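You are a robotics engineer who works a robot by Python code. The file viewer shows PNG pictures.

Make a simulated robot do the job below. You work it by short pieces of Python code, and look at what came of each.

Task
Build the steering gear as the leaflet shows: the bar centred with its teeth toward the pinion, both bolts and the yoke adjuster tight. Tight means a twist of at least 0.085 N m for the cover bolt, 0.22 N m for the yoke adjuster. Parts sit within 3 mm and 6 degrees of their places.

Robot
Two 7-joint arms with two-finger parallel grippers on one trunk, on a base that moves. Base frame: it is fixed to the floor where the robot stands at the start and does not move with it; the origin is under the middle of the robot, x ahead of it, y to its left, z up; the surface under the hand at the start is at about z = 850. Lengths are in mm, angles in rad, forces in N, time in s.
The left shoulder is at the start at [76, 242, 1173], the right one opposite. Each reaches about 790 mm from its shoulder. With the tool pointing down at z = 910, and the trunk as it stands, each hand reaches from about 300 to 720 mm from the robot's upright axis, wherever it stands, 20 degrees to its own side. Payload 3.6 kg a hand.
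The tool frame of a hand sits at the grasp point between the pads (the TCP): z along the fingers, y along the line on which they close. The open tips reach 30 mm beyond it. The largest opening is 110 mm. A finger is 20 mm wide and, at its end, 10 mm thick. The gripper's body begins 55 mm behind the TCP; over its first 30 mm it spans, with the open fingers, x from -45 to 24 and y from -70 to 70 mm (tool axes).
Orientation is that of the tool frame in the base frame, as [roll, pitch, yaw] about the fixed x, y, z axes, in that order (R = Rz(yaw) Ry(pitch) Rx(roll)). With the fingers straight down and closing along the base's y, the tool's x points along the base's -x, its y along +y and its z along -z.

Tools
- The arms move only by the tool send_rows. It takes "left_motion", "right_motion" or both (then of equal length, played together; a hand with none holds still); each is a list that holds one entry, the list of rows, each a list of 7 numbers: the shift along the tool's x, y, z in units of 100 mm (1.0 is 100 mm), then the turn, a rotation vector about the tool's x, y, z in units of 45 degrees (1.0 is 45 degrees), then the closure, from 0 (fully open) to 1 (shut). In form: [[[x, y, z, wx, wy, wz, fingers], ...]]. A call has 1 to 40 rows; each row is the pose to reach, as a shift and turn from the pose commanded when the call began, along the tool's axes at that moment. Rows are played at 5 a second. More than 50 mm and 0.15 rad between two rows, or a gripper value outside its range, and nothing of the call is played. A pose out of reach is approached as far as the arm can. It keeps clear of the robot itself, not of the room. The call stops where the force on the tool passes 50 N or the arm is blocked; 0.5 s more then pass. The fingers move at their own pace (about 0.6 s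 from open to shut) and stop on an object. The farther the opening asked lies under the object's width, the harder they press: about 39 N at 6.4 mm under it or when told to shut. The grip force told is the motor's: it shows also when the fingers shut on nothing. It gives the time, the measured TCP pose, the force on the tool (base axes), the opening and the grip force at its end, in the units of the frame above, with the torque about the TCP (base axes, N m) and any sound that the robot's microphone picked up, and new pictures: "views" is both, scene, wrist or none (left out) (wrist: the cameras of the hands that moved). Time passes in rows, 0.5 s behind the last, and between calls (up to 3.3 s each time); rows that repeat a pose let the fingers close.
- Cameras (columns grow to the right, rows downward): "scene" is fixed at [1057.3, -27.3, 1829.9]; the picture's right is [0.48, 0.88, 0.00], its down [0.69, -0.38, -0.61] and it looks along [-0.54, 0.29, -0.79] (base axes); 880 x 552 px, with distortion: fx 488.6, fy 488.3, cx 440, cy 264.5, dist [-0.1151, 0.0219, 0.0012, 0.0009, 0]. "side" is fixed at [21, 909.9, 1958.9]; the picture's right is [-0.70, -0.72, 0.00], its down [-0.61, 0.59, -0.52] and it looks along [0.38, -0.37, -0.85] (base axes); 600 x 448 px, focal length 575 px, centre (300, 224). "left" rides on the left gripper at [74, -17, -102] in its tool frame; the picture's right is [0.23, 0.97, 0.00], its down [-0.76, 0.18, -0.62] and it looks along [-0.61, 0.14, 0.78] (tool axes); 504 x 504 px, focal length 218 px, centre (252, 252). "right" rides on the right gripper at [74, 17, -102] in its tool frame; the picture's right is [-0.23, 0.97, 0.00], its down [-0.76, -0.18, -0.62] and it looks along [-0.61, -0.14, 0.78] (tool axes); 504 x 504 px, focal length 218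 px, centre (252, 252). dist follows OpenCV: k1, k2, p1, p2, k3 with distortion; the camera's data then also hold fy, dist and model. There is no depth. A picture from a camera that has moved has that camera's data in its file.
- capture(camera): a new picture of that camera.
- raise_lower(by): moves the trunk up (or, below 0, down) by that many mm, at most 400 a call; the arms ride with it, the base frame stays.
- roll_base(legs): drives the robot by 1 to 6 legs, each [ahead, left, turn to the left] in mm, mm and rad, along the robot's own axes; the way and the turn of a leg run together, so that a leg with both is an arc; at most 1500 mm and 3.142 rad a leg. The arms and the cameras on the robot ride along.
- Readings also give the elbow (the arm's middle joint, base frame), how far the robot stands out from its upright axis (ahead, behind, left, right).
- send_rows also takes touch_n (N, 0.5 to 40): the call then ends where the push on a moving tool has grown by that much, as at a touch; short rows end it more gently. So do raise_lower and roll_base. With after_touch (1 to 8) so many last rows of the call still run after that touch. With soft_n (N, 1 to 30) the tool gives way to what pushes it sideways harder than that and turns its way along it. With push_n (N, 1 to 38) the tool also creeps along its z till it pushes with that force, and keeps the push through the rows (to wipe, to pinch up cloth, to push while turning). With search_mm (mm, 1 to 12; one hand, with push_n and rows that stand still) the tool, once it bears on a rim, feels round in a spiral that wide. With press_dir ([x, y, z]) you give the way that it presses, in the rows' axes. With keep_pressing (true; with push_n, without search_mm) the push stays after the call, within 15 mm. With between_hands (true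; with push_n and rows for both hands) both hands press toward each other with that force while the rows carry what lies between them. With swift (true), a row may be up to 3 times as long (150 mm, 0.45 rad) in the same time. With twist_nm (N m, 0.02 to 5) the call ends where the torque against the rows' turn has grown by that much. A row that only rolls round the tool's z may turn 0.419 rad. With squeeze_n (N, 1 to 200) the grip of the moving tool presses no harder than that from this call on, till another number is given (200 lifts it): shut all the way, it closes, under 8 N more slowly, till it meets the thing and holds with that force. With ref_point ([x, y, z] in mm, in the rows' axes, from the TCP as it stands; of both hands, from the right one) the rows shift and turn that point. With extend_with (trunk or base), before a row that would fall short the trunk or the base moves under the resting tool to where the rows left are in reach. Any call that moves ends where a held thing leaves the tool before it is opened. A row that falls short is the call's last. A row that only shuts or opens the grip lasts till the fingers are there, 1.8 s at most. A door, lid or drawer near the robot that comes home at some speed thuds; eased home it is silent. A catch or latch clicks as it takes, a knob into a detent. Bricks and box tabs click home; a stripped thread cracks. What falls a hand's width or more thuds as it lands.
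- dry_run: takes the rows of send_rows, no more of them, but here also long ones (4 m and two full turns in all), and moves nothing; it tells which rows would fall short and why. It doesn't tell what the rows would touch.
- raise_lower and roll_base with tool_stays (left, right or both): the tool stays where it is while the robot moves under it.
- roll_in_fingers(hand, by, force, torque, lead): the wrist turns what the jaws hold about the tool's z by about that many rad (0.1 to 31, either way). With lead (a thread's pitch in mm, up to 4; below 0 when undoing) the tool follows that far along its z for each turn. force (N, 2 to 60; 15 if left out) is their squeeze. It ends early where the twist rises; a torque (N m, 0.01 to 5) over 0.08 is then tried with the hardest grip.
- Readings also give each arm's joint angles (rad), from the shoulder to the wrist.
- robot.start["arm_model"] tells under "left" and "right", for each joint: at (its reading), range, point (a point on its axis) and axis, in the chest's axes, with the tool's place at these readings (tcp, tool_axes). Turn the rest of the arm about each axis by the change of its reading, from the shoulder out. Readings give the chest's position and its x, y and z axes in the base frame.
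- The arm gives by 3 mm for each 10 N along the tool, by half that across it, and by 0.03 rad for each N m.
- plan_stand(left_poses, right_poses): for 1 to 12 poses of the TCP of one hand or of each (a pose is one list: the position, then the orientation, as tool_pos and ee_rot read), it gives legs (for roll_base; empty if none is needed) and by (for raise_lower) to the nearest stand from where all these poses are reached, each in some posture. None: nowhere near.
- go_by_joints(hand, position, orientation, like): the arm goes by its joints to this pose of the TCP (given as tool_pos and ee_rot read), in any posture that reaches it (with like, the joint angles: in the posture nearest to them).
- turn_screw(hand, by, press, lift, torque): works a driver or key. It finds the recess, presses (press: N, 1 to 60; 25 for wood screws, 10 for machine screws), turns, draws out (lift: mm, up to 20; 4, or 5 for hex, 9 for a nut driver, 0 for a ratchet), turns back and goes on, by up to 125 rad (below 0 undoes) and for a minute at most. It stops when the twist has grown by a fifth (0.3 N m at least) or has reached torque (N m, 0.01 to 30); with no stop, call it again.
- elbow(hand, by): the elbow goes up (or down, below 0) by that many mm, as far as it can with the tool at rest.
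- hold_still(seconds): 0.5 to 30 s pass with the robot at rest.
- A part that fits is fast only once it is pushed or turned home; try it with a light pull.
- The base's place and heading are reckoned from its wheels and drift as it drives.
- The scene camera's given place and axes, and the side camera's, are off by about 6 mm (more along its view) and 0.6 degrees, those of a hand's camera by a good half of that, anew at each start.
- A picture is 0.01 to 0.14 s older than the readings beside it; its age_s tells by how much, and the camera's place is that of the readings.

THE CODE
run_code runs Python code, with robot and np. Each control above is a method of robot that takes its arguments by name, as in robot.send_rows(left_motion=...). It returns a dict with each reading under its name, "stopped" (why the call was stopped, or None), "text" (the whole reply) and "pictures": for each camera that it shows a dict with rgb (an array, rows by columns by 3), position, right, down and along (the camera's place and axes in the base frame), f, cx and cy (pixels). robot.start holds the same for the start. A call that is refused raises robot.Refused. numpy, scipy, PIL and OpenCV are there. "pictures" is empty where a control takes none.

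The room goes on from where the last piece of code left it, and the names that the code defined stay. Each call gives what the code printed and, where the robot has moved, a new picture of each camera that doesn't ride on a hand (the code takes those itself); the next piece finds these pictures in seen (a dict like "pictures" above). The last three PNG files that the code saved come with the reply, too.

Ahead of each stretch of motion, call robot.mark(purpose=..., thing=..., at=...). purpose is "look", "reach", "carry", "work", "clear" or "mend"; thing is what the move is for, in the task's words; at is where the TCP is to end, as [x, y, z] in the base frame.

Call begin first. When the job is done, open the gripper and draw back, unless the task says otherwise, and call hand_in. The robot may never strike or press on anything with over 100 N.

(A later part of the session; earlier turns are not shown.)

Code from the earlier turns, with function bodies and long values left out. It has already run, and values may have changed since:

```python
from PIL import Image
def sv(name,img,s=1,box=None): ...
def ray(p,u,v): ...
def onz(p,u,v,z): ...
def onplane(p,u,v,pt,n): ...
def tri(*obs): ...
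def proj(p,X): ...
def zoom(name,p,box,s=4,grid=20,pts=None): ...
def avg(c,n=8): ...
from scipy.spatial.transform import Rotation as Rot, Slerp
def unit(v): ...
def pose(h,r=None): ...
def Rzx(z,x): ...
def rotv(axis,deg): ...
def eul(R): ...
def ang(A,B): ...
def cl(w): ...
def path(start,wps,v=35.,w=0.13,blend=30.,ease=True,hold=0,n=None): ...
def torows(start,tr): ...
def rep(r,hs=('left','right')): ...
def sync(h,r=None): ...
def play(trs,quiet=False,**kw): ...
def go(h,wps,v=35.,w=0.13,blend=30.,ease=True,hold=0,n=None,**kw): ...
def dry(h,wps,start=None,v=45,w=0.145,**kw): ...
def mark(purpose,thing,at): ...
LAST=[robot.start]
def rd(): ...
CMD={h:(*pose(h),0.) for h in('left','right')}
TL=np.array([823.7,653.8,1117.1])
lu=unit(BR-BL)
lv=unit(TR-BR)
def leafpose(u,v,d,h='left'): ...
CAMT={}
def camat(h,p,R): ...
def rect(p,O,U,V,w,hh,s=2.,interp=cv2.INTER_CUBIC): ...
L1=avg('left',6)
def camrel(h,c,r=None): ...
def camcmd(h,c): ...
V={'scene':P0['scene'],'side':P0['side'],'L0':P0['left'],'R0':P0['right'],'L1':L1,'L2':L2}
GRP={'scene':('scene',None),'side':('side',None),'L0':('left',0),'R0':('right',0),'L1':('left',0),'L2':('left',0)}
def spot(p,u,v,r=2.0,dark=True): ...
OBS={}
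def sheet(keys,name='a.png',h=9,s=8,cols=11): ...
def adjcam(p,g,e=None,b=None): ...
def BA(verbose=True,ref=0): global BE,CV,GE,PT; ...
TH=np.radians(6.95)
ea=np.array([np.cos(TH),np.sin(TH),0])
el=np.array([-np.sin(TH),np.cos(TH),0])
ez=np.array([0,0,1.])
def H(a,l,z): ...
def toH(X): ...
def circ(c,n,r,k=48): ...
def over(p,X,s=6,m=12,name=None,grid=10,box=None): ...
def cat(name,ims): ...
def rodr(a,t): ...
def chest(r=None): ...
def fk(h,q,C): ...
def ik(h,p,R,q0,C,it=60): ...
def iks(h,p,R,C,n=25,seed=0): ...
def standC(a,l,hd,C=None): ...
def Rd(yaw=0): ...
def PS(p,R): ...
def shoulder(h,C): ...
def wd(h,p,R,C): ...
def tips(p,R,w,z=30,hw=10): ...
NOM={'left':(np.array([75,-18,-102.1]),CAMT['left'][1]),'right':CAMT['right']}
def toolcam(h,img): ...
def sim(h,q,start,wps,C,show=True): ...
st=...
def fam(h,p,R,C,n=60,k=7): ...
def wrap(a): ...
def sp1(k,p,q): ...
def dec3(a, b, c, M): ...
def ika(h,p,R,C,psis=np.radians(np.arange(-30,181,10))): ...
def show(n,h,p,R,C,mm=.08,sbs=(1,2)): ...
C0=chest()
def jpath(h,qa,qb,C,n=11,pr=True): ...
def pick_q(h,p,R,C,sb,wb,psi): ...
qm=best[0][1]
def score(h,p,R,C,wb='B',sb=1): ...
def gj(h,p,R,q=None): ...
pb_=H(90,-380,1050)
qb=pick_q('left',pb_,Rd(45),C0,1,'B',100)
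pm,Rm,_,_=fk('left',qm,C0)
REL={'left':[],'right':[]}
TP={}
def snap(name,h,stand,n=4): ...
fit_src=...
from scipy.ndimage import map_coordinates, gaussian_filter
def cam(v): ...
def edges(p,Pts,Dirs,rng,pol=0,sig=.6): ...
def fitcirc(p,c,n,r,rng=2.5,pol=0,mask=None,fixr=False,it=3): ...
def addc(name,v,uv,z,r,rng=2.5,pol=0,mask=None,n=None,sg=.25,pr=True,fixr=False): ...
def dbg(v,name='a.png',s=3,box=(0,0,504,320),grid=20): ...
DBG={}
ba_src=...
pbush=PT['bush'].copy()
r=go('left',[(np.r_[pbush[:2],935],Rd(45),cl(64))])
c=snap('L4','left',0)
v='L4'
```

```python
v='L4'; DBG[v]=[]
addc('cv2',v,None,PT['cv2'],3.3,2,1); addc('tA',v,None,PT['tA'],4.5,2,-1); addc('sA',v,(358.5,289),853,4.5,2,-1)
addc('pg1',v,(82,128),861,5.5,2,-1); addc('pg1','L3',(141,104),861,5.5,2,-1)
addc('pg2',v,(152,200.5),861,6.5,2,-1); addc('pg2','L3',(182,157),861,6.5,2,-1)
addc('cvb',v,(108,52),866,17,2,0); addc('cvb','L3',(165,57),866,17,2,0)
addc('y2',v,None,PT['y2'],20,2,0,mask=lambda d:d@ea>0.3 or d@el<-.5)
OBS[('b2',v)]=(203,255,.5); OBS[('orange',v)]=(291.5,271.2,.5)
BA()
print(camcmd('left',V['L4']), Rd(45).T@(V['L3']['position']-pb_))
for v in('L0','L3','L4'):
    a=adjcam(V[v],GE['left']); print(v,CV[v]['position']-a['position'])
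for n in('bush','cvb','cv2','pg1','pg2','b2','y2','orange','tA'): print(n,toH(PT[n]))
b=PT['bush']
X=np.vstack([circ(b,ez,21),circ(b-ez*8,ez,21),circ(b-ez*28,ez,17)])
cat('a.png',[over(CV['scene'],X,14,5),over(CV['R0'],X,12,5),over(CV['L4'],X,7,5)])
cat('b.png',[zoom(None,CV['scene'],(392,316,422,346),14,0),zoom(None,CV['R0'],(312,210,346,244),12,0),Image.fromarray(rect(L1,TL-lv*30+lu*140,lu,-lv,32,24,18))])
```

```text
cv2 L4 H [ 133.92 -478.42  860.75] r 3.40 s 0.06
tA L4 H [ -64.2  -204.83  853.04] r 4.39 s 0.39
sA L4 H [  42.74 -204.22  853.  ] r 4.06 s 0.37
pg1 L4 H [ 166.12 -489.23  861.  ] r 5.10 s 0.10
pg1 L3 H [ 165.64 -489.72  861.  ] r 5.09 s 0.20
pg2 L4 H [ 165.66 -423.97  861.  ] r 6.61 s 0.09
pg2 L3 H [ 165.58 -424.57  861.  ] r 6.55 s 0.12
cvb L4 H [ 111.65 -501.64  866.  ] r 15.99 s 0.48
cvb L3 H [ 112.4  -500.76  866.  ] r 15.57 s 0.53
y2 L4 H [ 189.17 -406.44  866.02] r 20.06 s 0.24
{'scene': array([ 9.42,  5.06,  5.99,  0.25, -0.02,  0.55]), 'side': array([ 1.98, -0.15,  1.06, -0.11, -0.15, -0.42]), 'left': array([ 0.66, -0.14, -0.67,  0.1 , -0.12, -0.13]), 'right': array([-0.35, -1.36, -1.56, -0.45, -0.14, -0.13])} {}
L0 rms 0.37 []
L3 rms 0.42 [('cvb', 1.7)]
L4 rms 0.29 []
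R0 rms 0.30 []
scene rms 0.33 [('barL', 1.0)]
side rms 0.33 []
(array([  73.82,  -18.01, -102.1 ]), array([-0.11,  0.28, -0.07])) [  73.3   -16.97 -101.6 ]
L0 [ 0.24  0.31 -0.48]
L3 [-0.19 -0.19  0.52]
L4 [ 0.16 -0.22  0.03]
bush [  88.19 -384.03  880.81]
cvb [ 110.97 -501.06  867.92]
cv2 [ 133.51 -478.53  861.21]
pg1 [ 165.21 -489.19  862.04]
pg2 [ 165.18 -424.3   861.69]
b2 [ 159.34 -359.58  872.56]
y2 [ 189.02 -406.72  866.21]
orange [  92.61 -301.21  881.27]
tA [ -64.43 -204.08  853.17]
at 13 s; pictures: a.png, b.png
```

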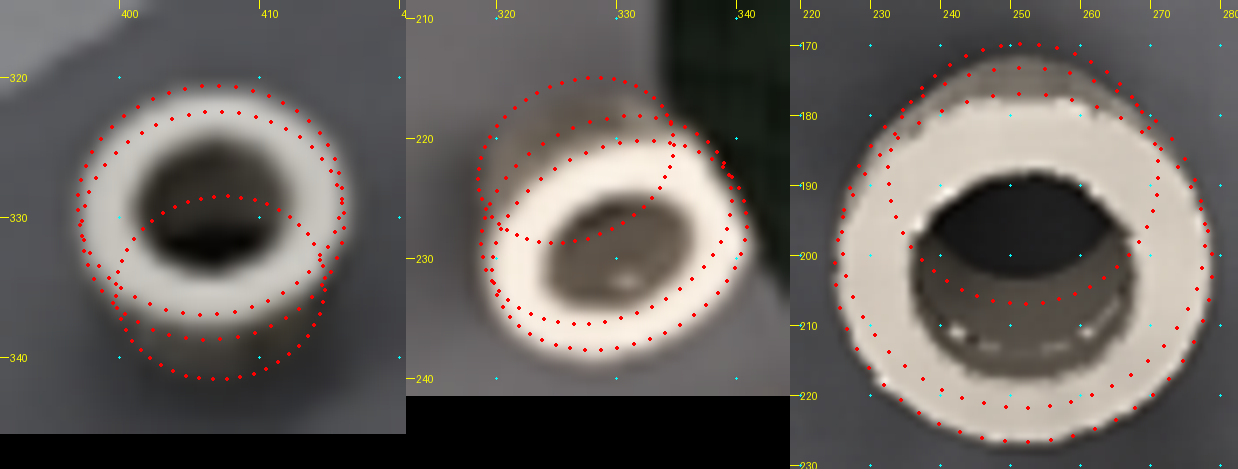

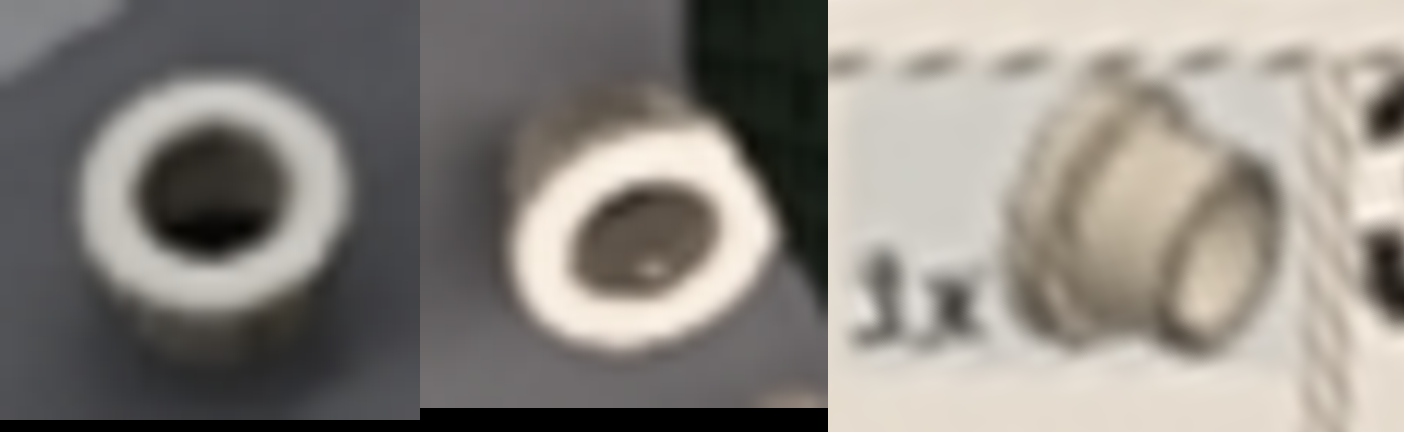

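```python
OBS.pop(('cvb','L3'));OBS.pop(('cvb','L4'))
pg=np.r_[PT['bush'][:2],903.2]
r=go('left',[(pg,None,cl(52))],v=20)
def grip(h,g=1.,n=2,**kw):
    p,R,_=CMD[h]; return play({h:[(p,R,g)]*n},**kw)
r=grip('left',1.,1)
c=snap('L5','left',0)
v='L5'; addc('bush',v,None,PT['bush'],12.6,3,1); OBS.pop(('bush',v)); dbg(v,box=(160,160,350,310),s=6)
```

```text
t 14.6 stopped: None
  left [539.4 179.1 904.2] rot [3.139, -0.001, -2.234] F [0.0, -0.3, 0.0] T [0.01, 0.02, -0.02] w 52.2 gf 0.1 q [1.714, 0.583, -1.806, 1.531, -2.042, 1.585, -1.754]
   | left joints allow a turn about the tool's z of: [1.222, -5.061]
t 15.4 stopped: None
  left [539.4 179.  904.6] rot [3.139, -0.003, -2.234] F [-0.3, 0.0, -0.3] T [0.01, 0.03, 0.0] w 40.4 gf 39.3 q [1.716, 0.581, -1.806, 1.529, -2.04, 1.585, -1.756]
   | left_mean force: [-0.18, 0.03, 0.15]
   | right_mean force: [-0.23, -0.42, 0.04]
   | left joints allow a turn about the tool's z of: [1.222, -5.061]
bush L5 H [  88.68 -382.7   880.81] r 12.87 s 0.23
at 15 s; pictures: scene, side, a.png
```

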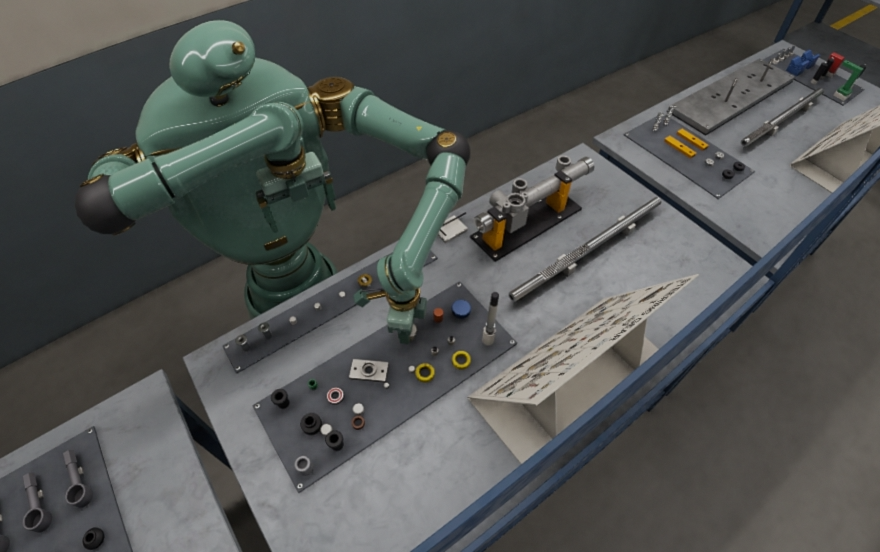

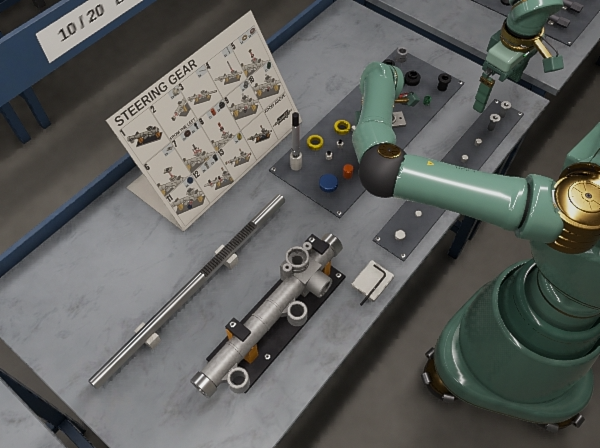

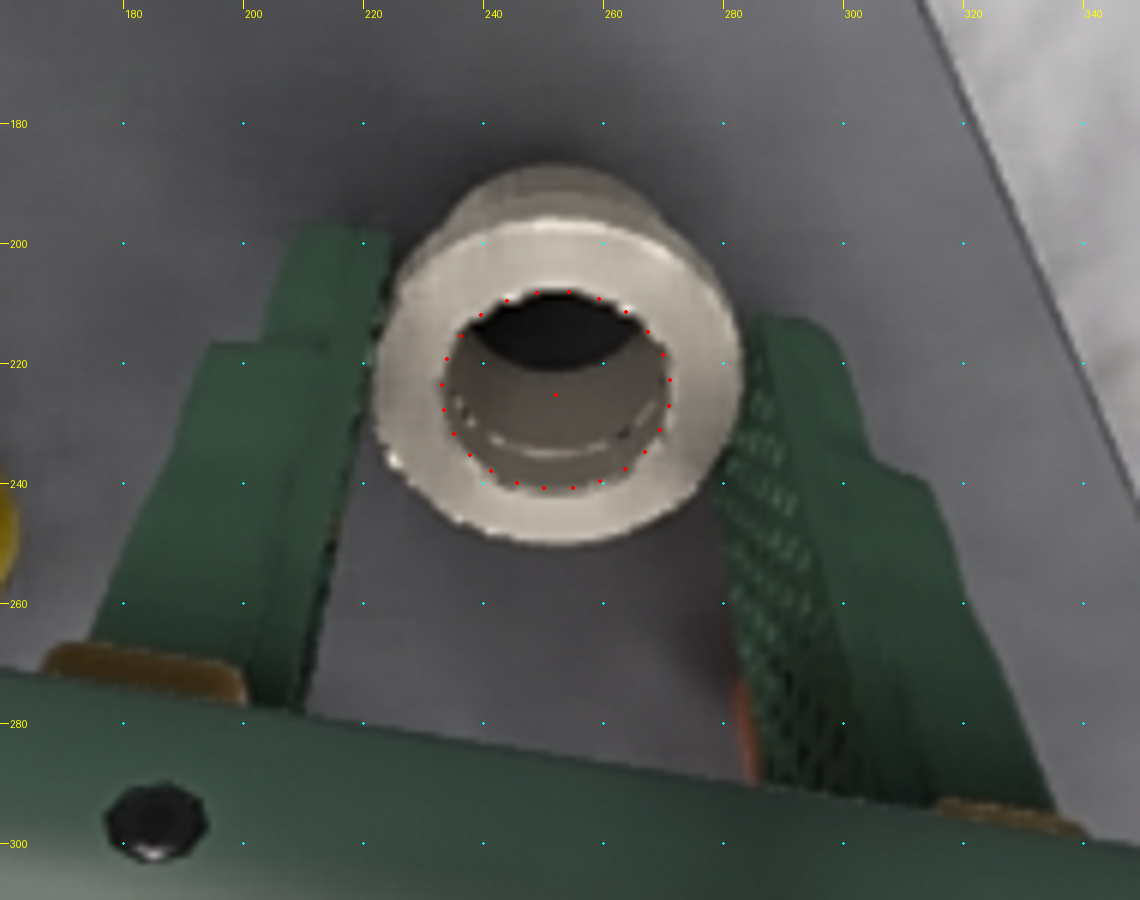

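```python
print(camcmd('left',V['L5']),REL['left'][-1])
def basepose(r=None):
    r=r or LAST[0]; return np.array(r['robot x, y, heading'],float)
def T2(b): return np.array([b[0],b[1],0.]),rotv(ez,np.degrees(b[2]))
def standb(a,l,hd): p=H(a,l,0); return np.array([p[0],p[1],TH+np.radians(hd)])
def rel(p,R,bfrom,bto):
    """pose that, held relative to the robot at bto, becomes (p,R) at bfrom"""
    t1,R1=T2(bfrom);t0,R0=T2(bto); return t0+R0@R1.T@(p-t1),R0@R1.T@R
def drive(bt,**kw):
    b=basepose(); t,Rb=T2(b); d=(Rb.T@(np.r_[bt[:2],0]-t))[:2]; th=wrap(bt[2]-b[2])
    if abs(th)>1e-4: s,c=np.sin(th)/th,(1-np.cos(th))/th; d=np.linalg.solve([[s,-c],[c,s]],d)
    r=robot.roll_base(legs=[[float(d[0]),float(d[1]),float(th)]],**kw); LAST[0]=r; b1=basepose(r)
    for h in CMD:
        p,R=rel(CMD[h][0],CMD[h][1],b,b1); pp,RR=pose(h,r); print(h,'cmd-meas',p-pp,'%.4f'%ang(R,RR))
        CMD[h]=(p,R,CMD[h][2])
        if np.linalg.norm(p-pp)>4: sync(h,r)
    rep(r); print('base',b1,'H',toH(np.r_[b1[:2],0]),np.degrees(b1[2]-TH)); return r
S1=standb(-450,20,0)
p,R=rel(H(-18,375,1060),Rzx(-el-ez,ez),S1,basepose()); print(p,toH(p))
wps=[(CMD['left'][0]+ez*70,None),(p,R)]
rr=dry('left',wps)
if 'every row' in rr['text']:
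    mark('carry','white bush',H(-18,325,942))
    r=go('left',wps,blend=50)
    if not r['stopped'] and r['left_width']>38: r=drive(S1)
c=snap('L6','left',1); sv('a.png',c['rgb'],2.5,(0,0,504,320))
```

```text
(array([  73.17,  -17.76, -103.8 ]), array([ 0.12,  0.2 , -0.04])) (array([  73.66,  -15.8 , -102.22]), array([-0.02,  0.02, -0.12]))
[ 429.21  358.84 1060.  ] [   1.84 -193.21 1060.  ]
9 rows: every row is in reach
t 18.3 stopped: None
  left [ 427.4  359.5 1059.9] rot [3.14, -0.783, -1.574] F [0.1, 0.6, 0.4] T [-0.04, 0.02, -0.01] w 40.4 gf 38.9 q [1.721, 1.442, -1.496, 1.733, -1.326, 1.702, -1.834]
   | left joints allow a turn about the tool's z of: [1.047, -4.712]
left cmd-meas [ 2.52 -3.85 -0.7 ] 0.0034
right cmd-meas [ 2.84 -3.75 -0.4 ] 0.0023
t 22.2 stopped: None
  left [ 339.5  922.9 1060.7] rot [-3.141, -0.782, -1.458] F [1.6, -0.2, 1.0] T [0.01, -0.02, -0.01] w 40.4 gf 38.9 q [1.721, 1.442, -1.496, 1.733, -1.328, 1.702, -1.833]
  right [ 287.3  618.  1155.4] rot [-3.141, -0.001, -3.028] F [-0.7, 0.0, 0.1] T [0.04, -0.02, -0.02] w 109.9 gf 0.1 q [2.199, 0.04, -1.475, 1.705, -1.733, 1.97, -2.089]
base [-47.2  517.6    0.11] H [-451.85   22.04    0.  ] -0.4755769150216976
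at 22 s; pictures: scene, side, a.png
```

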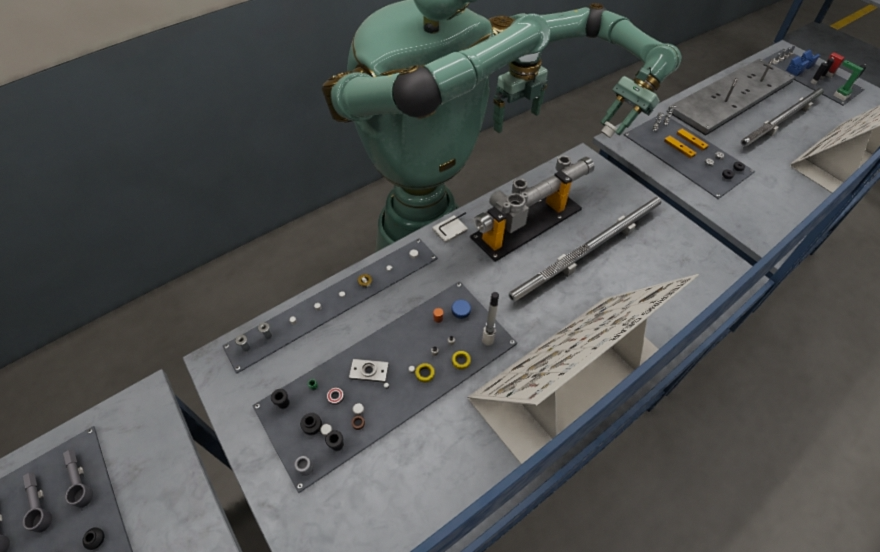

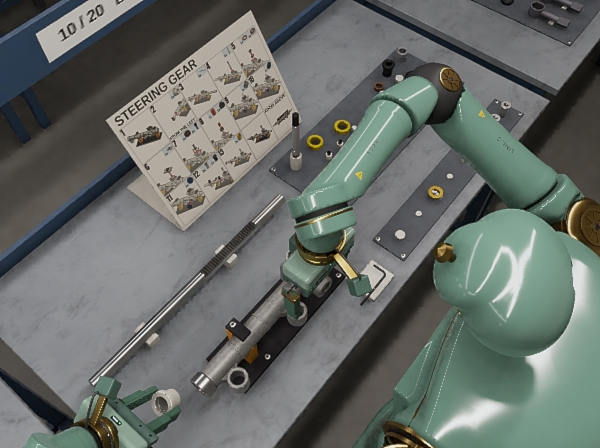

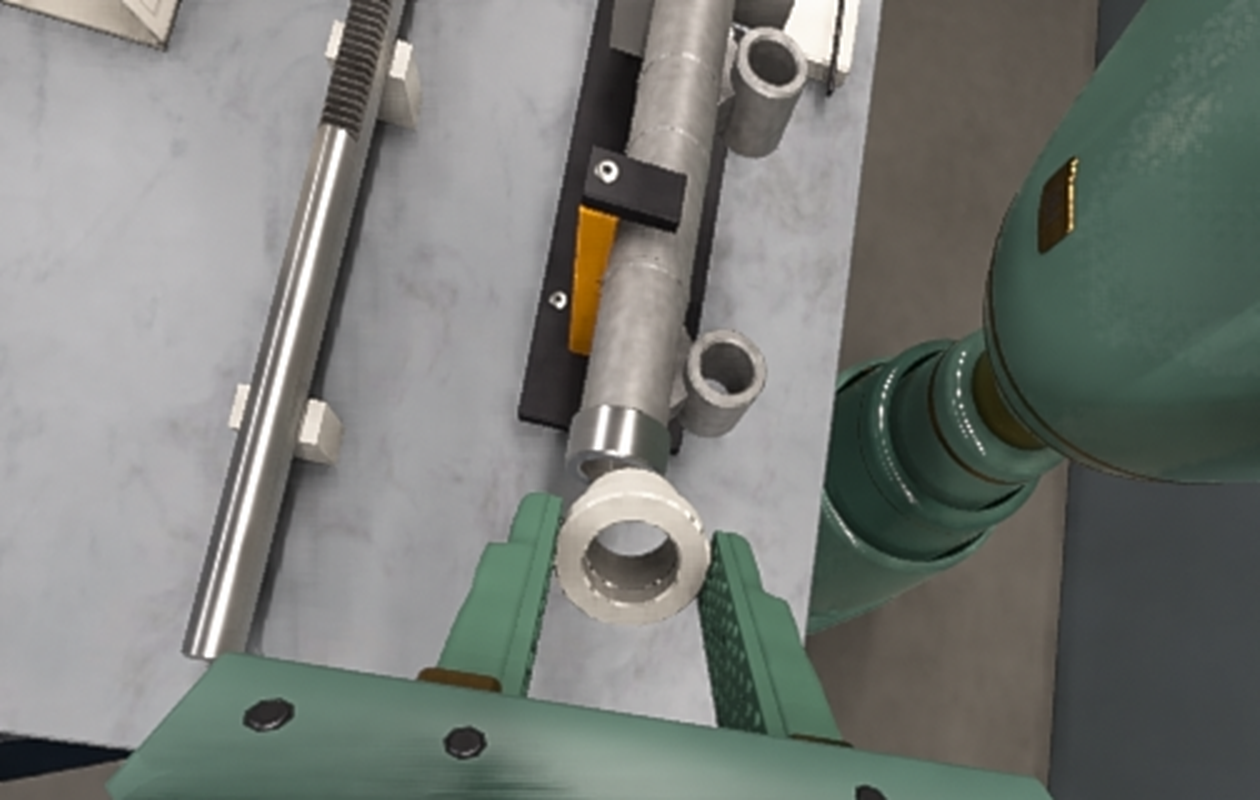

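```python
c=snap('R1','right',1); print(REL['left'][-1],REL['right'][-1])
V['scene1']=avg('scene',4); V['side1']=avg('side',4)
v='L6'
addc('ear1',v,(308.5,24),959,19,2.5,0); addc('ear2',v,(290.5,148),958,19,2.5,0); addc('clL',v,(243,68),972,4.5,2,-1); addc('fB',v,(223,120),857,4.5,2,-1)
OBS[('fB','scene')]=(559,216.5)
dbg('L6',box=(150,0,350,260),s=4.5)
zoom('b.png',cam('R1'),(0,0,504,320),3)
```

```text
(array([  75.14,  -15.65, -100.7 ]), array([-0.09,  0.04, -0.06])) (array([ 75.84,  18.85, -99.84]), array([-0.01,  0.06,  0.03]))
ear1 L6 H [-61.21  76.49 959.  ] r 18.92 s 0.44
ear2 L6 H [-61.84 239.73 958.  ] r 18.94 s 0.28
clL L6 H [  7.05 173.71 972.  ] r 4.68 s 0.44
fB L6 H [ 28.89 153.18 857.  ] r 5.30 s 0.44
at 22 s; pictures: a.png, b.png
```

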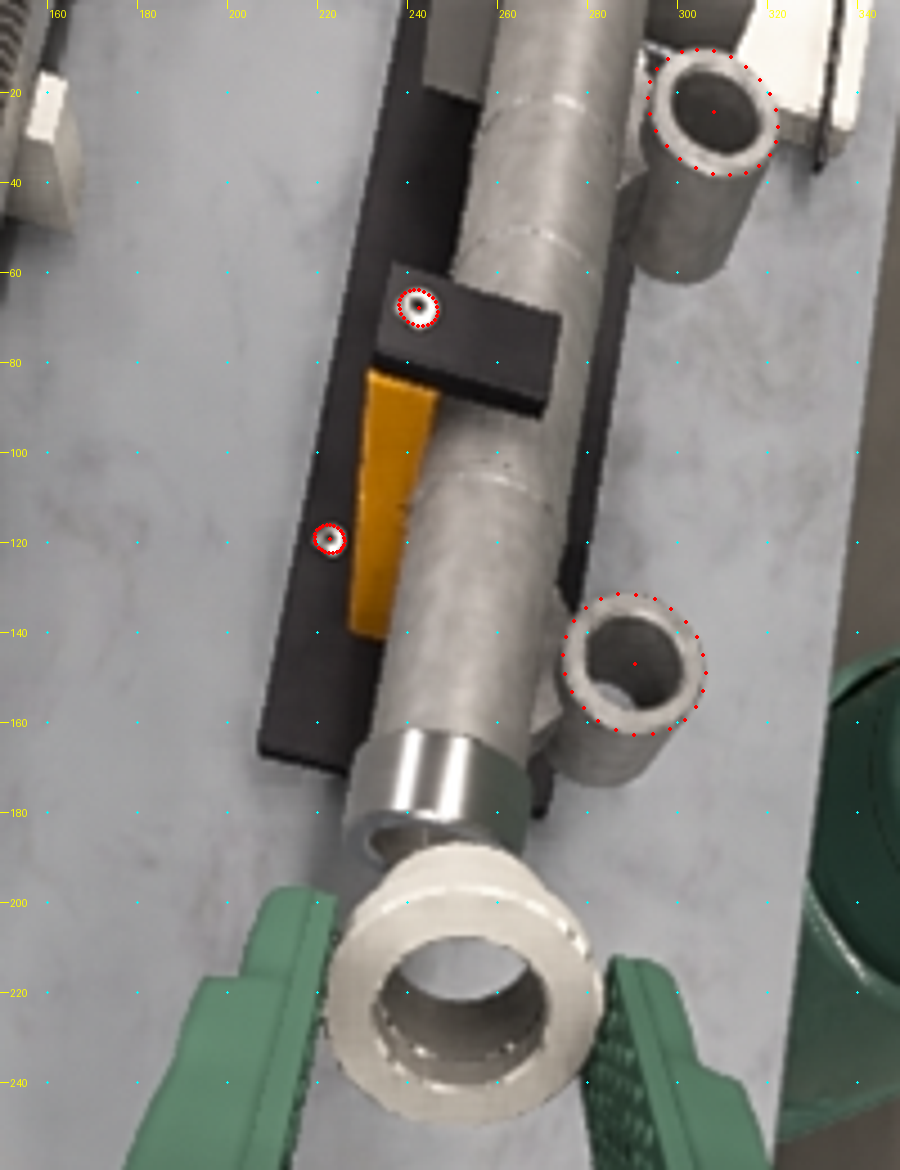

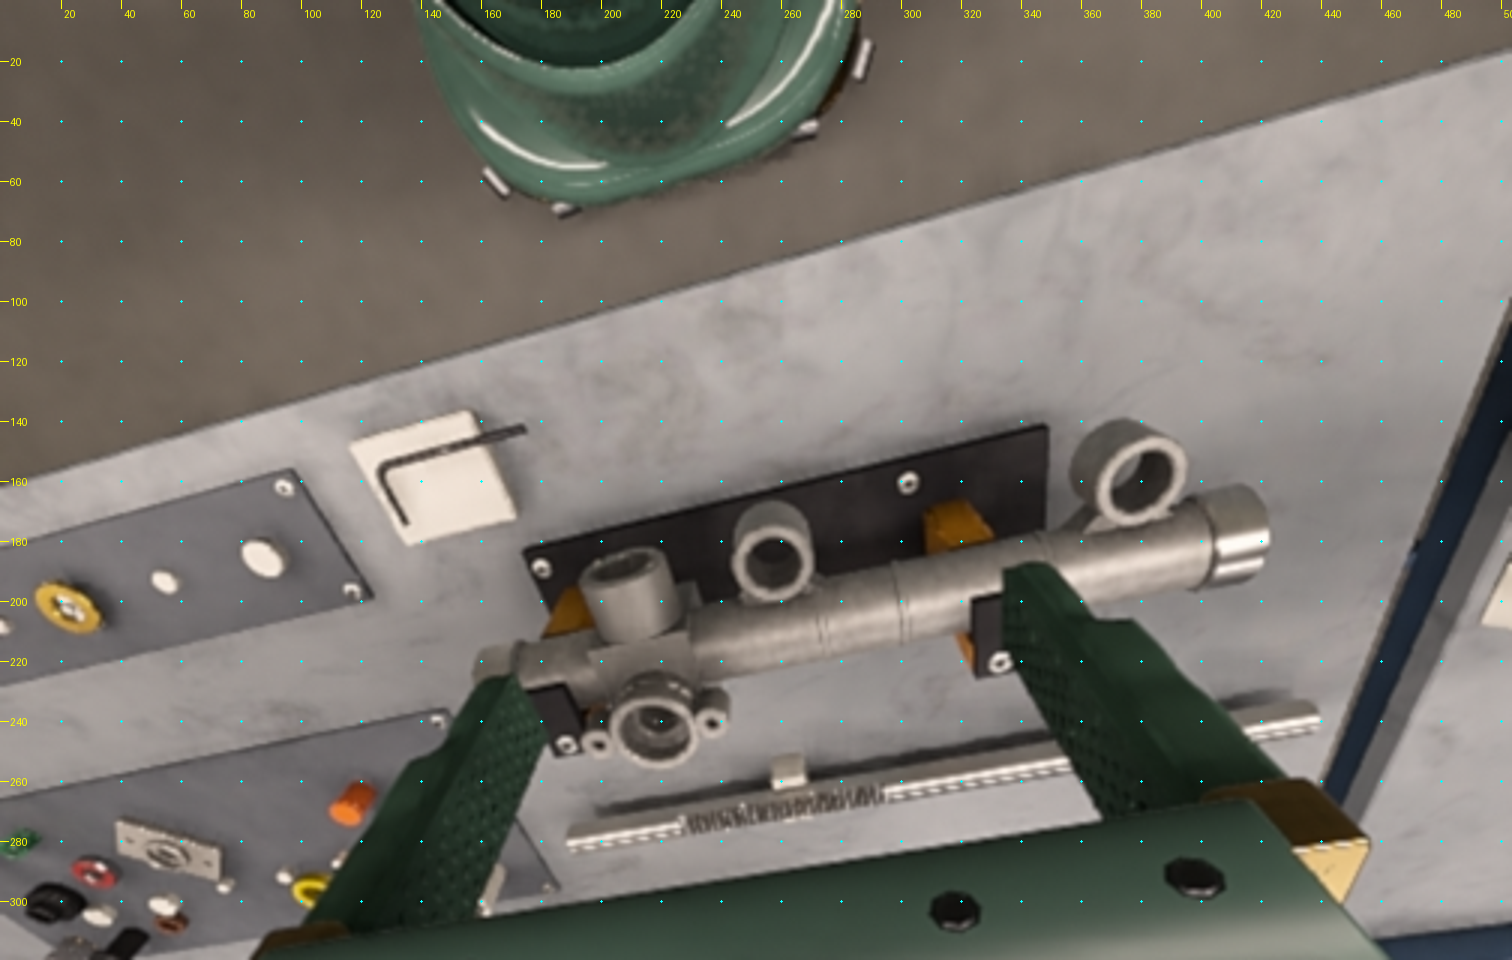

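```python
v='R1'
for n,uv,z,r,pol in[('ear1',(256.5,188),959,12.7,1),('ear2',(380,159),958,12.7,1),('pb',(217.3,243),990,22,-1),('hR',(199,247.5),990,3,1),('hL',(236.7,240),990,3,1),('clR',(188.3,247.7),972,4.5,-1),('clL',(332.8,220),972,4.5,-1),
   ('fA',(180,188.5),857,4.5,-1),('fC',(302.3,160),857,4.5,-1),('tA',(116.7,196.3),853,4.5,-1),('tB',(94.3,162),853,4.5,-1),('sA',(145.5,239.3),853,4.5,-1),('p1',(87,186),861,11,-1),('p2',(54.3,193.3),858,7,-1)]:
    addc(n,v,uv,z,r,2,pol,sg=.3,pr=False)
OBS[('fC','side')]=(266.7,355.8)
addc('ear1','L6',(308.5,24),959,12.7,2,1); addc('ear2','L6',(290.5,148),958,12.7,2,1)
addc('ear1','L0',(396,187),959,12.7,2,1)
BA()
for n in('pb','hR','hL','clR','clL','ear1','ear2','fA','fB','fC','barR','barL'): print(n,toH(PT[n]))
for v in('L0','L3','L4','L6','R0','R1'):
    a=adjcam(V[v],GE[GRP[v][0]],None,BE.get(GRP[v][1])); print(v,CV[v]['position']-a['position'])
a0,z0=-19.5,941
XL=np.vstack([circ(H(a0,297,z0),el,24),circ(H(a0,273,z0),el,24),circ(H(a0,297,z0),el,16)])
cat('a.png',[over(CV['L6'],XL,10,6),over(CV['R1'],XL,10,6),over(CV['side'],XL,10,6),over(CV['scene'],XL,10,6)])
```

```text
ear1 L6 H [-61.85  76.56 959.  ] r 12.64 s 0.39
ear2 L6 H [-61.46 239.74 958.  ] r 12.94 s 0.23
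ear1 L0 H [-63.3   72.79 959.  ] r 12.97 s 0.26
{'scene': array([9.27, 4.55, 6.17, 0.27, 0.03, 0.51]), 'side': array([ 2.21, -1.58,  1.33, -0.11, -0.2 , -0.41]), 'left': array([ 0.3 ,  1.58, -1.21,  0.05, -0.08, -0.13]), 'right': array([-0.63, -0.08, -0.89, -0.41, -0.01, -0.08])} {1: array([ 3.77, -3.67,  0.59])}
L0 rms 0.41 [('barL', 1.1)]
L3 rms 0.16 []
L4 rms 0.24 []
L6 rms 0.10 []
R0 rms 0.32 []
R1 rms 0.17 []
scene rms 0.34 [('barL', 1.1)]
side rms 0.37 []
pb [ -1.19  -0.29 990.58]
hR [ -0.84 -30.1  990.53]
hL [ -1.06  29.83 990.5 ]
clR [  7.12 -55.55 972.92]
clL [  6.58 174.59 972.96]
ear1 [-61.7   74.54 958.23]
ear2 [-62.56 238.68 958.13]
fA [-51.96 -75.4  859.48]
fB [ 28.25 154.27 858.39]
fC [-51.61 154.82 857.72]
barR [ 159.95 -138.64  884.86]
barL [158.65 408.88 885.06]
L0 [ 0.14  0.28 -0.5 ]
L3 [ 0.05 -0.32  0.35]
L4 [-0.02 -0.29  0.34]
L6 [-0.21  0.31 -0.2 ]
R0 [-0.31  0.29  0.7 ]
R1 [ 0.24 -0.34 -0.57]
at 22 s; pictures: a.png
```

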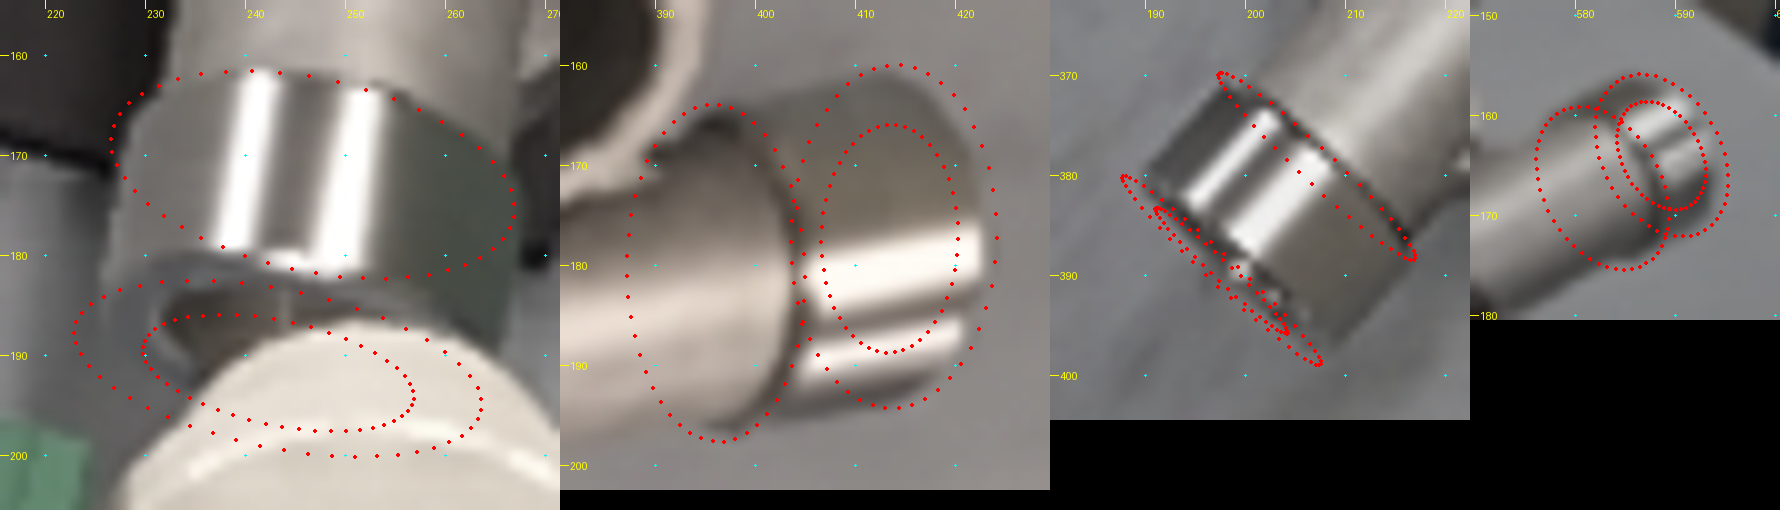

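```python
O=H(-1.0,-0.15,0); TH=np.radians(7.05); ea=np.array([np.cos(TH),np.sin(TH),0]); el=np.array([-np.sin(TH),np.cos(TH),0])
w_src=r'''
def Tw(s=None):
    b=BE.get(STAND[0] if s is None else s,np.zeros(3)); Rb=rotv(ez,b[2]); return Rb,np.array([300+b[0],400+b[1],0])-Rb@[300,400,0]
def w2o(p,R=None):
    Rb,t=Tw(); return (None if p is None else Rb.T@(np.array(p,float)-t)),(None if R is None else Rb.T@R)
def o2w(p,R):
    Rb,t=Tw(); return Rb@p+t,Rb@R
def cw(wps): return [(*w2o(q[0],q[1] if len(q)>1 else None),q[2] if len(q)>2 else None) for q in wps]
def gw(h,wps,**kw): r=go(h,cw(wps),**kw); st(h); return r
def dw(h,wps,**kw): return dry(h,cw(wps),**kw)
def cmdw(h): return o2w(*CMD[h][:2])
def st(h):
    r=LAST[0]; p,R=o2w(*pose(h)); Hm=np.stack([ea,el,ez]); print('   H cmd',toH(cmdw(h)[0]),'meas',toH(p),'F(a,l,z)',Hm@np.array(r[h+'_force']),'T',Hm@np.array(r[h+'_torque']))
def silh(p,A,B,r,rng=2.5,k=9,pol=0):
    A=np.array(A,float);B=np.array(B,float);ax=unit(B-A); out=[]
    for s in(1,-1):
        Cs=A+(B-A)*np.linspace(0,1,k)[:,None]; d=p['position']-Cs; d=d-np.outer(d@ax,ax); L=np.linalg.norm(d,axis=1)[:,None]; d=d/L
        N=d*(r/L)+s*np.cross(ax,d)*np.sqrt(1-(r/L)**2); tt,w=edges(p,Cs+r*N,N,rng,pol)
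        ok=w>0
        out.append((N.mean(0),np.median(tt[ok]) if ok.any() else np.nan,np.std(tt[ok]) if ok.any() else 9,w.mean(),Cs+r*N))
    return out
def fitcyl(views,A,B,r,rng=3.,pr=True,skip=(),fixr=False):
    A=np.array(A,float);B=np.array(B,float);ax=unit(B-A); e1=unit(np.cross(ax,ez if abs(ax[2])<.9 else el));e2=np.cross(e1,ax)
    for it in range(2):
        M=[];y=[];W=[];info=[]
        for v in views:
            p=cam(v); px=np.linalg.norm(p['position']-A)/p['f']
            for i,(N,t,s,w,_) in enumerate(silh(p,A,B,r,rng)):
                if np.isfinite(t) and (v,i) not in skip: M.append([N@e1,N@e2,not fixr]);y.append(t);W.append(1/(.15*px+s));info.append((v,i))
        M=np.array(M,float);y=np.array(y);W=np.array(W);ww=W.copy()
        for j in range(6):
            x=np.linalg.lstsq(M*ww[:,None],y*ww,rcond=None)[0]; e=y-M@x; ww=W/(1+(e*W/2)**2)
        A=A+e1*x[0]+e2*x[1];B=B+e1*x[0]+e2*x[1];r+=x[2]
    if pr: print('cyl',toH((A+B)/2),'r %.2f'%r,[(i,round(float(a),1),round(float(1/w),1)) for i,a,w in zip(info,e,W)])
    return A,B,r
'''
exec(w_src); STAND=[1]
fitcyl(['L6','R1','side','scene'],H(-18.3,277,941),H(-18.3,291,941),23)
fitcyl(['L6','R1','side','scene','L0'],H(-18.3,195,941),H(-18.3,215,941),19.5)
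fitcyl(['L6','R1','side','scene','L0'],H(-18.3,105,941),H(-18.3,150,941),19.5)
fitcyl(['R1','side','scene','L0'],H(-18.3,-88,941),H(-18.3,-72,941),23)
fitcyl(['L6','R1','side','scene','L0'],H(160.5,330,885),H(160.5,395,885),11)
fitcyl(['L6','R1','side','scene','L0'],H(160.5,140,885),H(160.5,200,885),11)
fitcyl(['R1','side','scene','L0','R0'],H(160.5,-130,885),H(160.5,-70,885),11)
for uv in[(657,118),(668,110),(660,128),(627,132),(680,146),(693,137)]: print(toH(onz(CV['scene'],*uv,880)))
```

```text
cyl [-19.34 284.   941.93] r 23.38 [(('L6', 0), 0.2, 0.4), (('L6', 1), 0.4, 1.0), (('R1', 0), 0.3, 0.5), (('R1', 1), -1.0, 0.6), (('side', 0), -0.3, 0.3), (('side', 1), 0.2, 0.4), (('scene', 0), -0.3, 0.7), (('scene', 1), -0.3, 0.6)]
cyl [-19.55 205.   942.75] r 20.58 [(('L6', 0), 0.7, 0.6), (('L6', 1), 0.3, 0.6), (('R1', 0), -0.4, 1.7), (('R1', 1), -0.2, 0.7), (('side', 0), 0.0, 0.6), (('side', 1), 0.2, 0.8), (('scene', 0), -1.1, 1.1), (('scene', 1), -0.3, 0.7), (('L0', 0), -1.5, 1.5), (('L0', 1), -0.1, 1.3)]
cyl [-19.28 127.5  940.68] r 20.14 [(('L6', 0), 1.3, 1.4), (('L6', 1), 0.3, 0.5), (('R1', 0), -0.1, 0.2), (('R1', 1), -0.4, 0.7), (('side', 0), 0.8, 0.6), (('side', 1), 0.3, 0.6), (('scene', 0), 0.0, 0.7), (('L0', 0), 0.8, 1.8), (('L0', 1), -0.8, 0.8)]
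cyl [-18.72 -80.   942.44] r 23.47 [(('R1', 0), 2.3, 2.5), (('R1', 1), -0.6, 0.6), (('side', 0), -1.0, 0.8), (('side', 1), 0.5, 0.4), (('scene', 0), 0.1, 0.5), (('scene', 1), 0.0, 0.5), (('L0', 0), 0.1, 0.5), (('L0', 1), -0.2, 0.5)]
cyl [160.65 362.5  880.65] r 12.40 [(('L6', 0), 0.0, 0.4), (('L6', 1), 0.1, 0.4), (('R1', 0), -0.8, 1.7), (('R1', 1), -0.9, 1.0), (('side', 0), -0.1, 0.3), (('side', 1), -0.1, 0.5), (('scene', 0), 0.1, 0.6), (('scene', 1), 0.0, 0.6), (('L0', 0), 0.6, 1.7), (('L0', 1), 0.1, 1.4)]
cyl [160.86 170.   880.97] r 12.34 [(('L6', 0), 0.3, 0.3), (('L6', 1), -0.1, 0.4), (('R1', 0), -1.3, 2.0), (('R1', 1), -0.2, 0.5), (('side', 0), -0.4, 0.4), (('side', 1), 0.5, 0.8), (('scene', 1), -0.0, 0.5), (('L0', 0), -1.6, 1.4), (('L0', 1), 1.0, 0.9)]
cyl [ 160.49 -100.    881.4 ] r 11.60 [(('R1', 0), -0.8, 1.0), (('R1', 1), 0.4, 0.9), (('side', 1), 1.1, 1.4), (('scene', 1), -0.1, 0.5), (('L0', 0), -1.0, 1.8), (('L0', 1), 0.6, 1.2), (('R0', 0), 0.4, 0.6), (('R0', 1), -0.5, 0.5)]
[-88.35 732.45 880.  ]
[-95.91 804.51 880.  ]
[-47.45 694.67 880.  ]
[-96.13 584.46 880.  ]
[ 48.97 671.42 880.  ]
[ 45.44 748.41 880.  ]
at 22 s; pictures: none, as the robot has not moved
```

```python
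M0={'left':np.array([[0.23,0.97,0],[-.76,.18,-.62],[-.61,.14,.78]]).T,'right':np.array([[-0.23,0.97,0],[-.76,-.18,-.62],[-.61,-.14,.78]]).T}
for h in M0:
    M=CAMT[h][1]@Rot.from_rotvec(np.radians(np.mean([x[1] for x in REL[h]],0))).as_matrix(); U,_,Vt=np.linalg.svd(M); NOM[h]=(np.array([74.,-17 if h=='left' else 17,-102]),U@Vt); print(np.array2string(NOM[h][1].T,precision=4))
def tcam(v):
    h=GRP[v][0]; return adjcam(toolcam(h,V[v]['rgb']),GE[h])
def toolw(v):
    """true tool pose in the world, from the adjusted camera"""
    a,b=cam(v),tcam(v); Ma=np.stack([a['right'],a['down'],a['along']],1); Mb=np.stack([b['right'],b['down'],b['along']],1); R=Ma@Mb.T
    return a['position']-R@b['position'],R
for v in('L5','L6'):
    for r0,pol in((12.7,1),(20.9,-1)):
        print(v,fitcirc(tcam(v),[0,0,23],ez,r0,2,pol,mask=lambda d:abs(d[1])<.85))
Rl=Rzx(-el,ez); A0,Z0=-19.2,942.
r=gw('left',[(H(A0,392,975),Rzx(-el-.2*ez,ez)),(H(A0,380,Z0),Rl)],v=25)
c=snap('L7','left',1); print(camcmd('left',c))
X=np.vstack([circ(H(A0,295.5,Z0),el,23.4),circ(H(A0,273,Z0),el,23.4),circ(H(A0,295.5,Z0),el,16)])
over(cam('L7'),X,5,name='a.png',box=(130,20,380,270),grid=20)
```

```text
[[ 0.2271  0.9739 -0.0008]
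 [-0.7613  0.1771 -0.6238]
 [-0.6074  0.1423  0.7816]]
[[-0.227   0.9739 -0.0002]
 [-0.7619 -0.1777 -0.6228]
 [-0.6066 -0.1412  0.7824]]
L5 (array([-2.45,  1.21, 23.  ]), np.float64(12.973908829497853), np.float64(0.18934810070002217))
L5 (array([-2.4 ,  1.14, 23.  ]), np.float64(21.22137737869476), np.float64(0.10863317425149617))
L6 (array([-2.06,  1.09, 23.  ]), np.float64(13.103239014360867), np.float64(0.09800378546486023))
L6 (array([-0.64,  0.49, 23.  ]), np.float64(21.72882883933485), np.float64(0.4537768479193652))
t 24.2 stopped: None
  left [337.4 929.7 941.5] rot [-2.004, -1.566, -2.599] F [0.2, -0.3, -0.8] T [0.02, 0.01, 0.0] w 40.4 gf 38.6 q [1.182, 1.222, -1.623, 1.215, -0.606, 1.92, -2.791]
   | left joints allow a turn about the tool's z of: [0.175, -6.109]
   H cmd [-19.2 380.  942. ] meas [-20.65 381.68 941.5 ] F(a,l,z) [ 0.16 -0.32 -0.8 ] T [0.02 0.01 0.  ]
(array([  72.6 ,  -16.95, -102.95]), array([-0.06, -0.13,  0.05]))
at 24 s; pictures: scene, side, a.png
```

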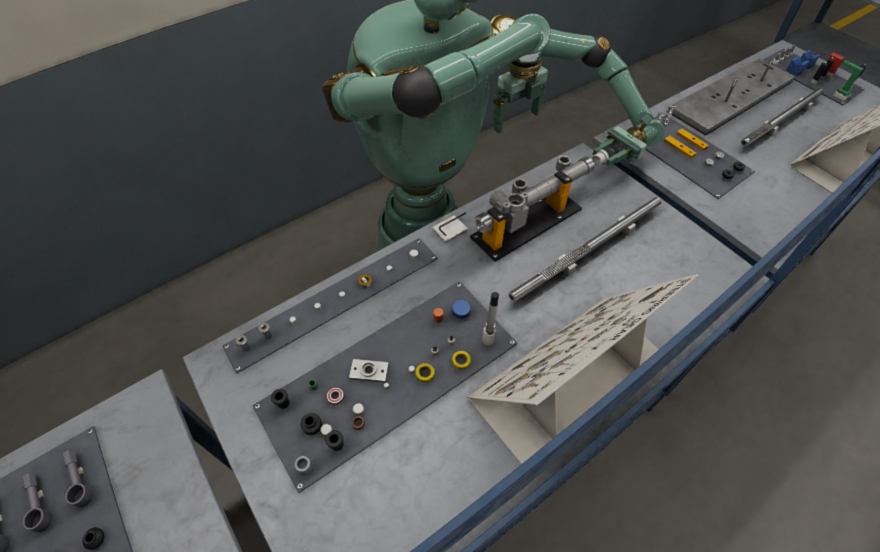

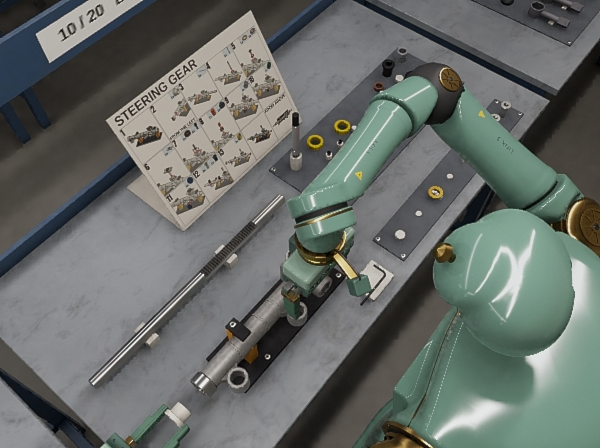

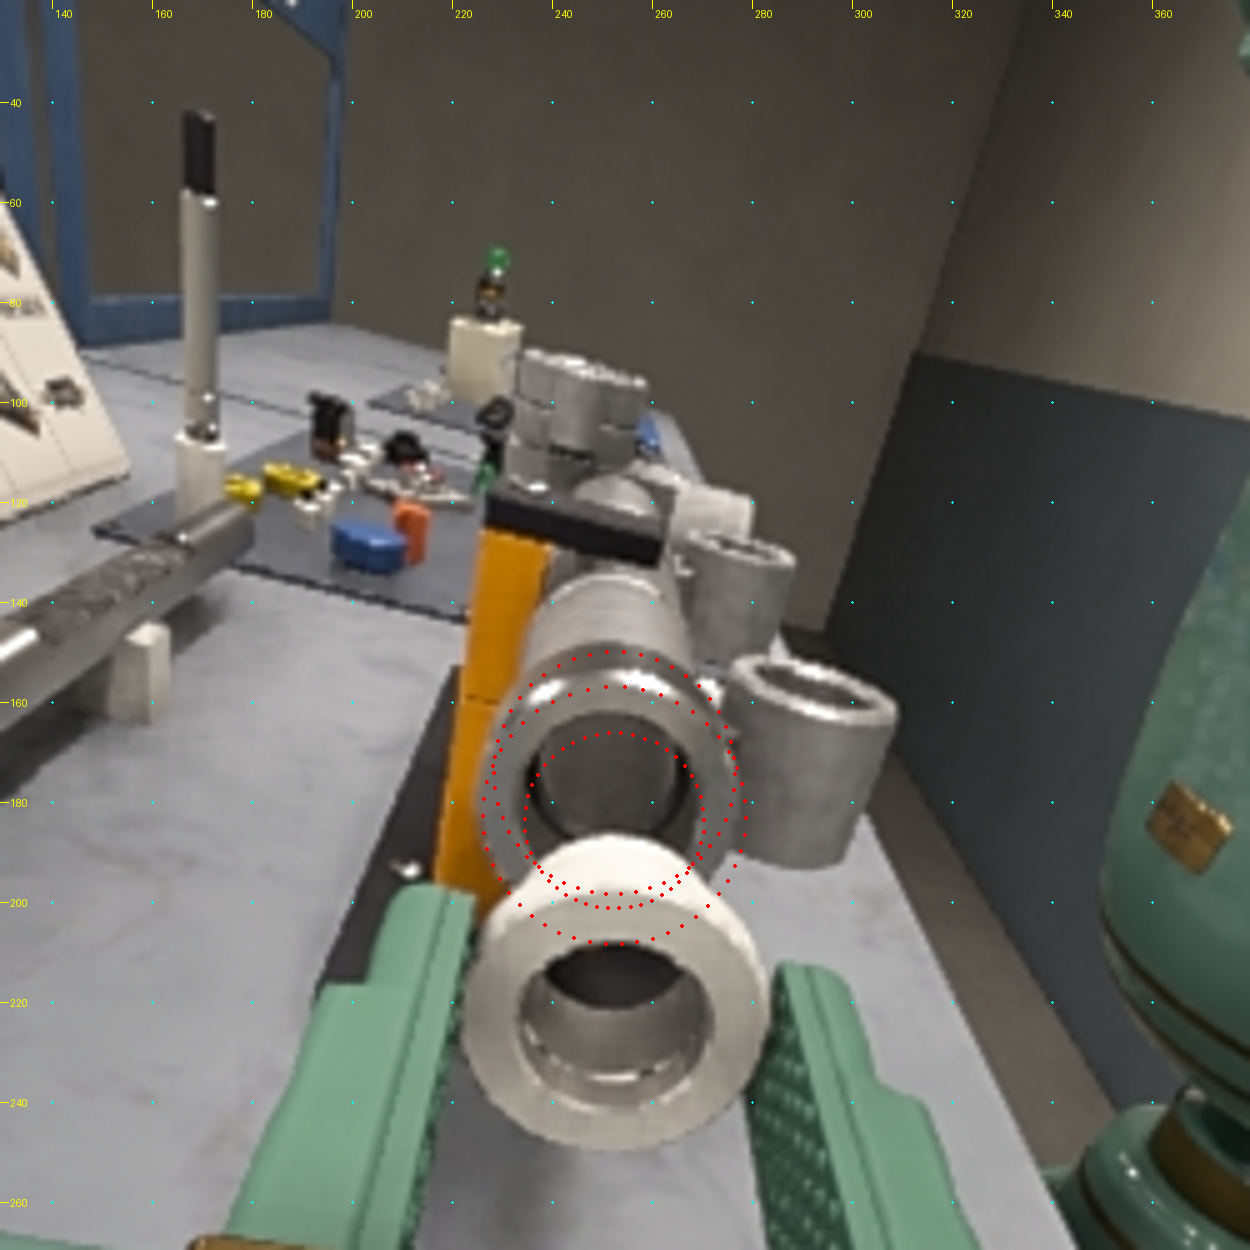

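```python
v='L7'; DBG[v]=[]
addc('ear2',v,None,PT['ear2'],19,2.5,0,mask=lambda d:d@el<0.2); addc('ear1',v,None,PT['ear1'],19,2.5,0,mask=lambda d:d@el<0.2)
OBS[('ear2',v)]=(292.3,157.3,.5);OBS[('ear1',v)]=(277,129.5,.6);OBS[('fB',v)]=(210.8,193.2,.6);OBS[('clL',v)]=(236.7,116.8,.6);OBS[('pin',v)]=(169.3,42.7,.5);OBS[('orange',v)]=(212.2,121.3,.5);OBS[('blue',v)]=(203.2,126,.6)
BA()
print(toolw('L7')[0], toH(toolw('L7')[0]))
for l in(292,295.5):
    c,r,s=fitcirc(cam(v),H(A0,l,944),el,16,2.5,1,mask=lambda d:d[2]>-.4); print(l,toH(c),r,s)
V['sc']=avg('scene',6);V['sd']=avg('side',6)
def fixed(n=4):
    for k,src in(('sc','scene'),('sd','side')):
        V[k]=avg(src,n); GRP[k]=(src,None); CV.pop(k,None)
fixed()
fitcyl(['sc','sd'],H(A0,333,Z0),H(A0,346,Z0),15.7)
fitcyl(['sc','sd'],H(A0,277,Z0),H(A0,291,Z0),23.4)
XB=np.vstack([circ(H(A0,330,Z0),el,15.7),circ(H(A0,350,Z0),el,21),circ(H(A0,358,Z0),el,21),circ(H(A0,294,Z0),el,23.4),circ(H(A0,273,Z0),el,23.4)])
cat('a.png',[over(cam('sc'),XB,14,5),over(cam('sd'),XB,12,5)])
zoom('b.png',cam('L7'),(215,140,295,255),10,10,proj(cam('L7'),circ(c,el,r)))
```

```text
ear2 L7 H [-59.64 237.57 958.13] r 18.76 s 0.42
ear1 L7 H [-58.76  72.98 958.23] r 18.61 s 0.54
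{'scene': array([9.66, 4.87, 6.39, 0.31, 0.  , 0.5 ]), 'side': array([ 2.58, -1.72,  1.53, -0.1 , -0.2 , -0.44]), 'left': array([ 0.37,  1.88, -1.85,  0.04, -0.03, -0.13]), 'right': array([-0.62,  0.44, -1.21, -0.41,  0.02, -0.12])} {1: array([ 2.83, -3.99,  0.53])}
L0 rms 0.42 [('barL', 1.1)]
L3 rms 0.16 []
L4 rms 0.24 []
L6 rms 0.08 []
L7 rms 0.68 []
R0 rms 0.31 []
R1 rms 0.17 []
scene rms 0.35 [('barL', 1.1)]
side rms 0.37 []
[336.48 925.92 940.47] [-19.92 381.11 940.47]
292 [-19.33 292.   944.24] 16.04667312028312 0.20336251454528498
295.5 [-19.04 295.5  945.5 ] 15.75719341400537 0.19901306320612872
cyl [-21.46 339.5  940.05] r 15.16 [(('sc', 0), 0.8, 1.5), (('sc', 1), 0.1, 0.6), (('sd', 0), -0.0, 0.3), (('sd', 1), -0.4, 1.1)]
cyl [-20.01 284.   942.53] r 23.24 [(('sc', 0), -0.9, 0.9), (('sc', 1), -0.5, 0.7), (('sd', 0), 0.1, 0.3), (('sd', 1), 0.1, 0.4)]
at 24 s; pictures: a.png, b.png
```

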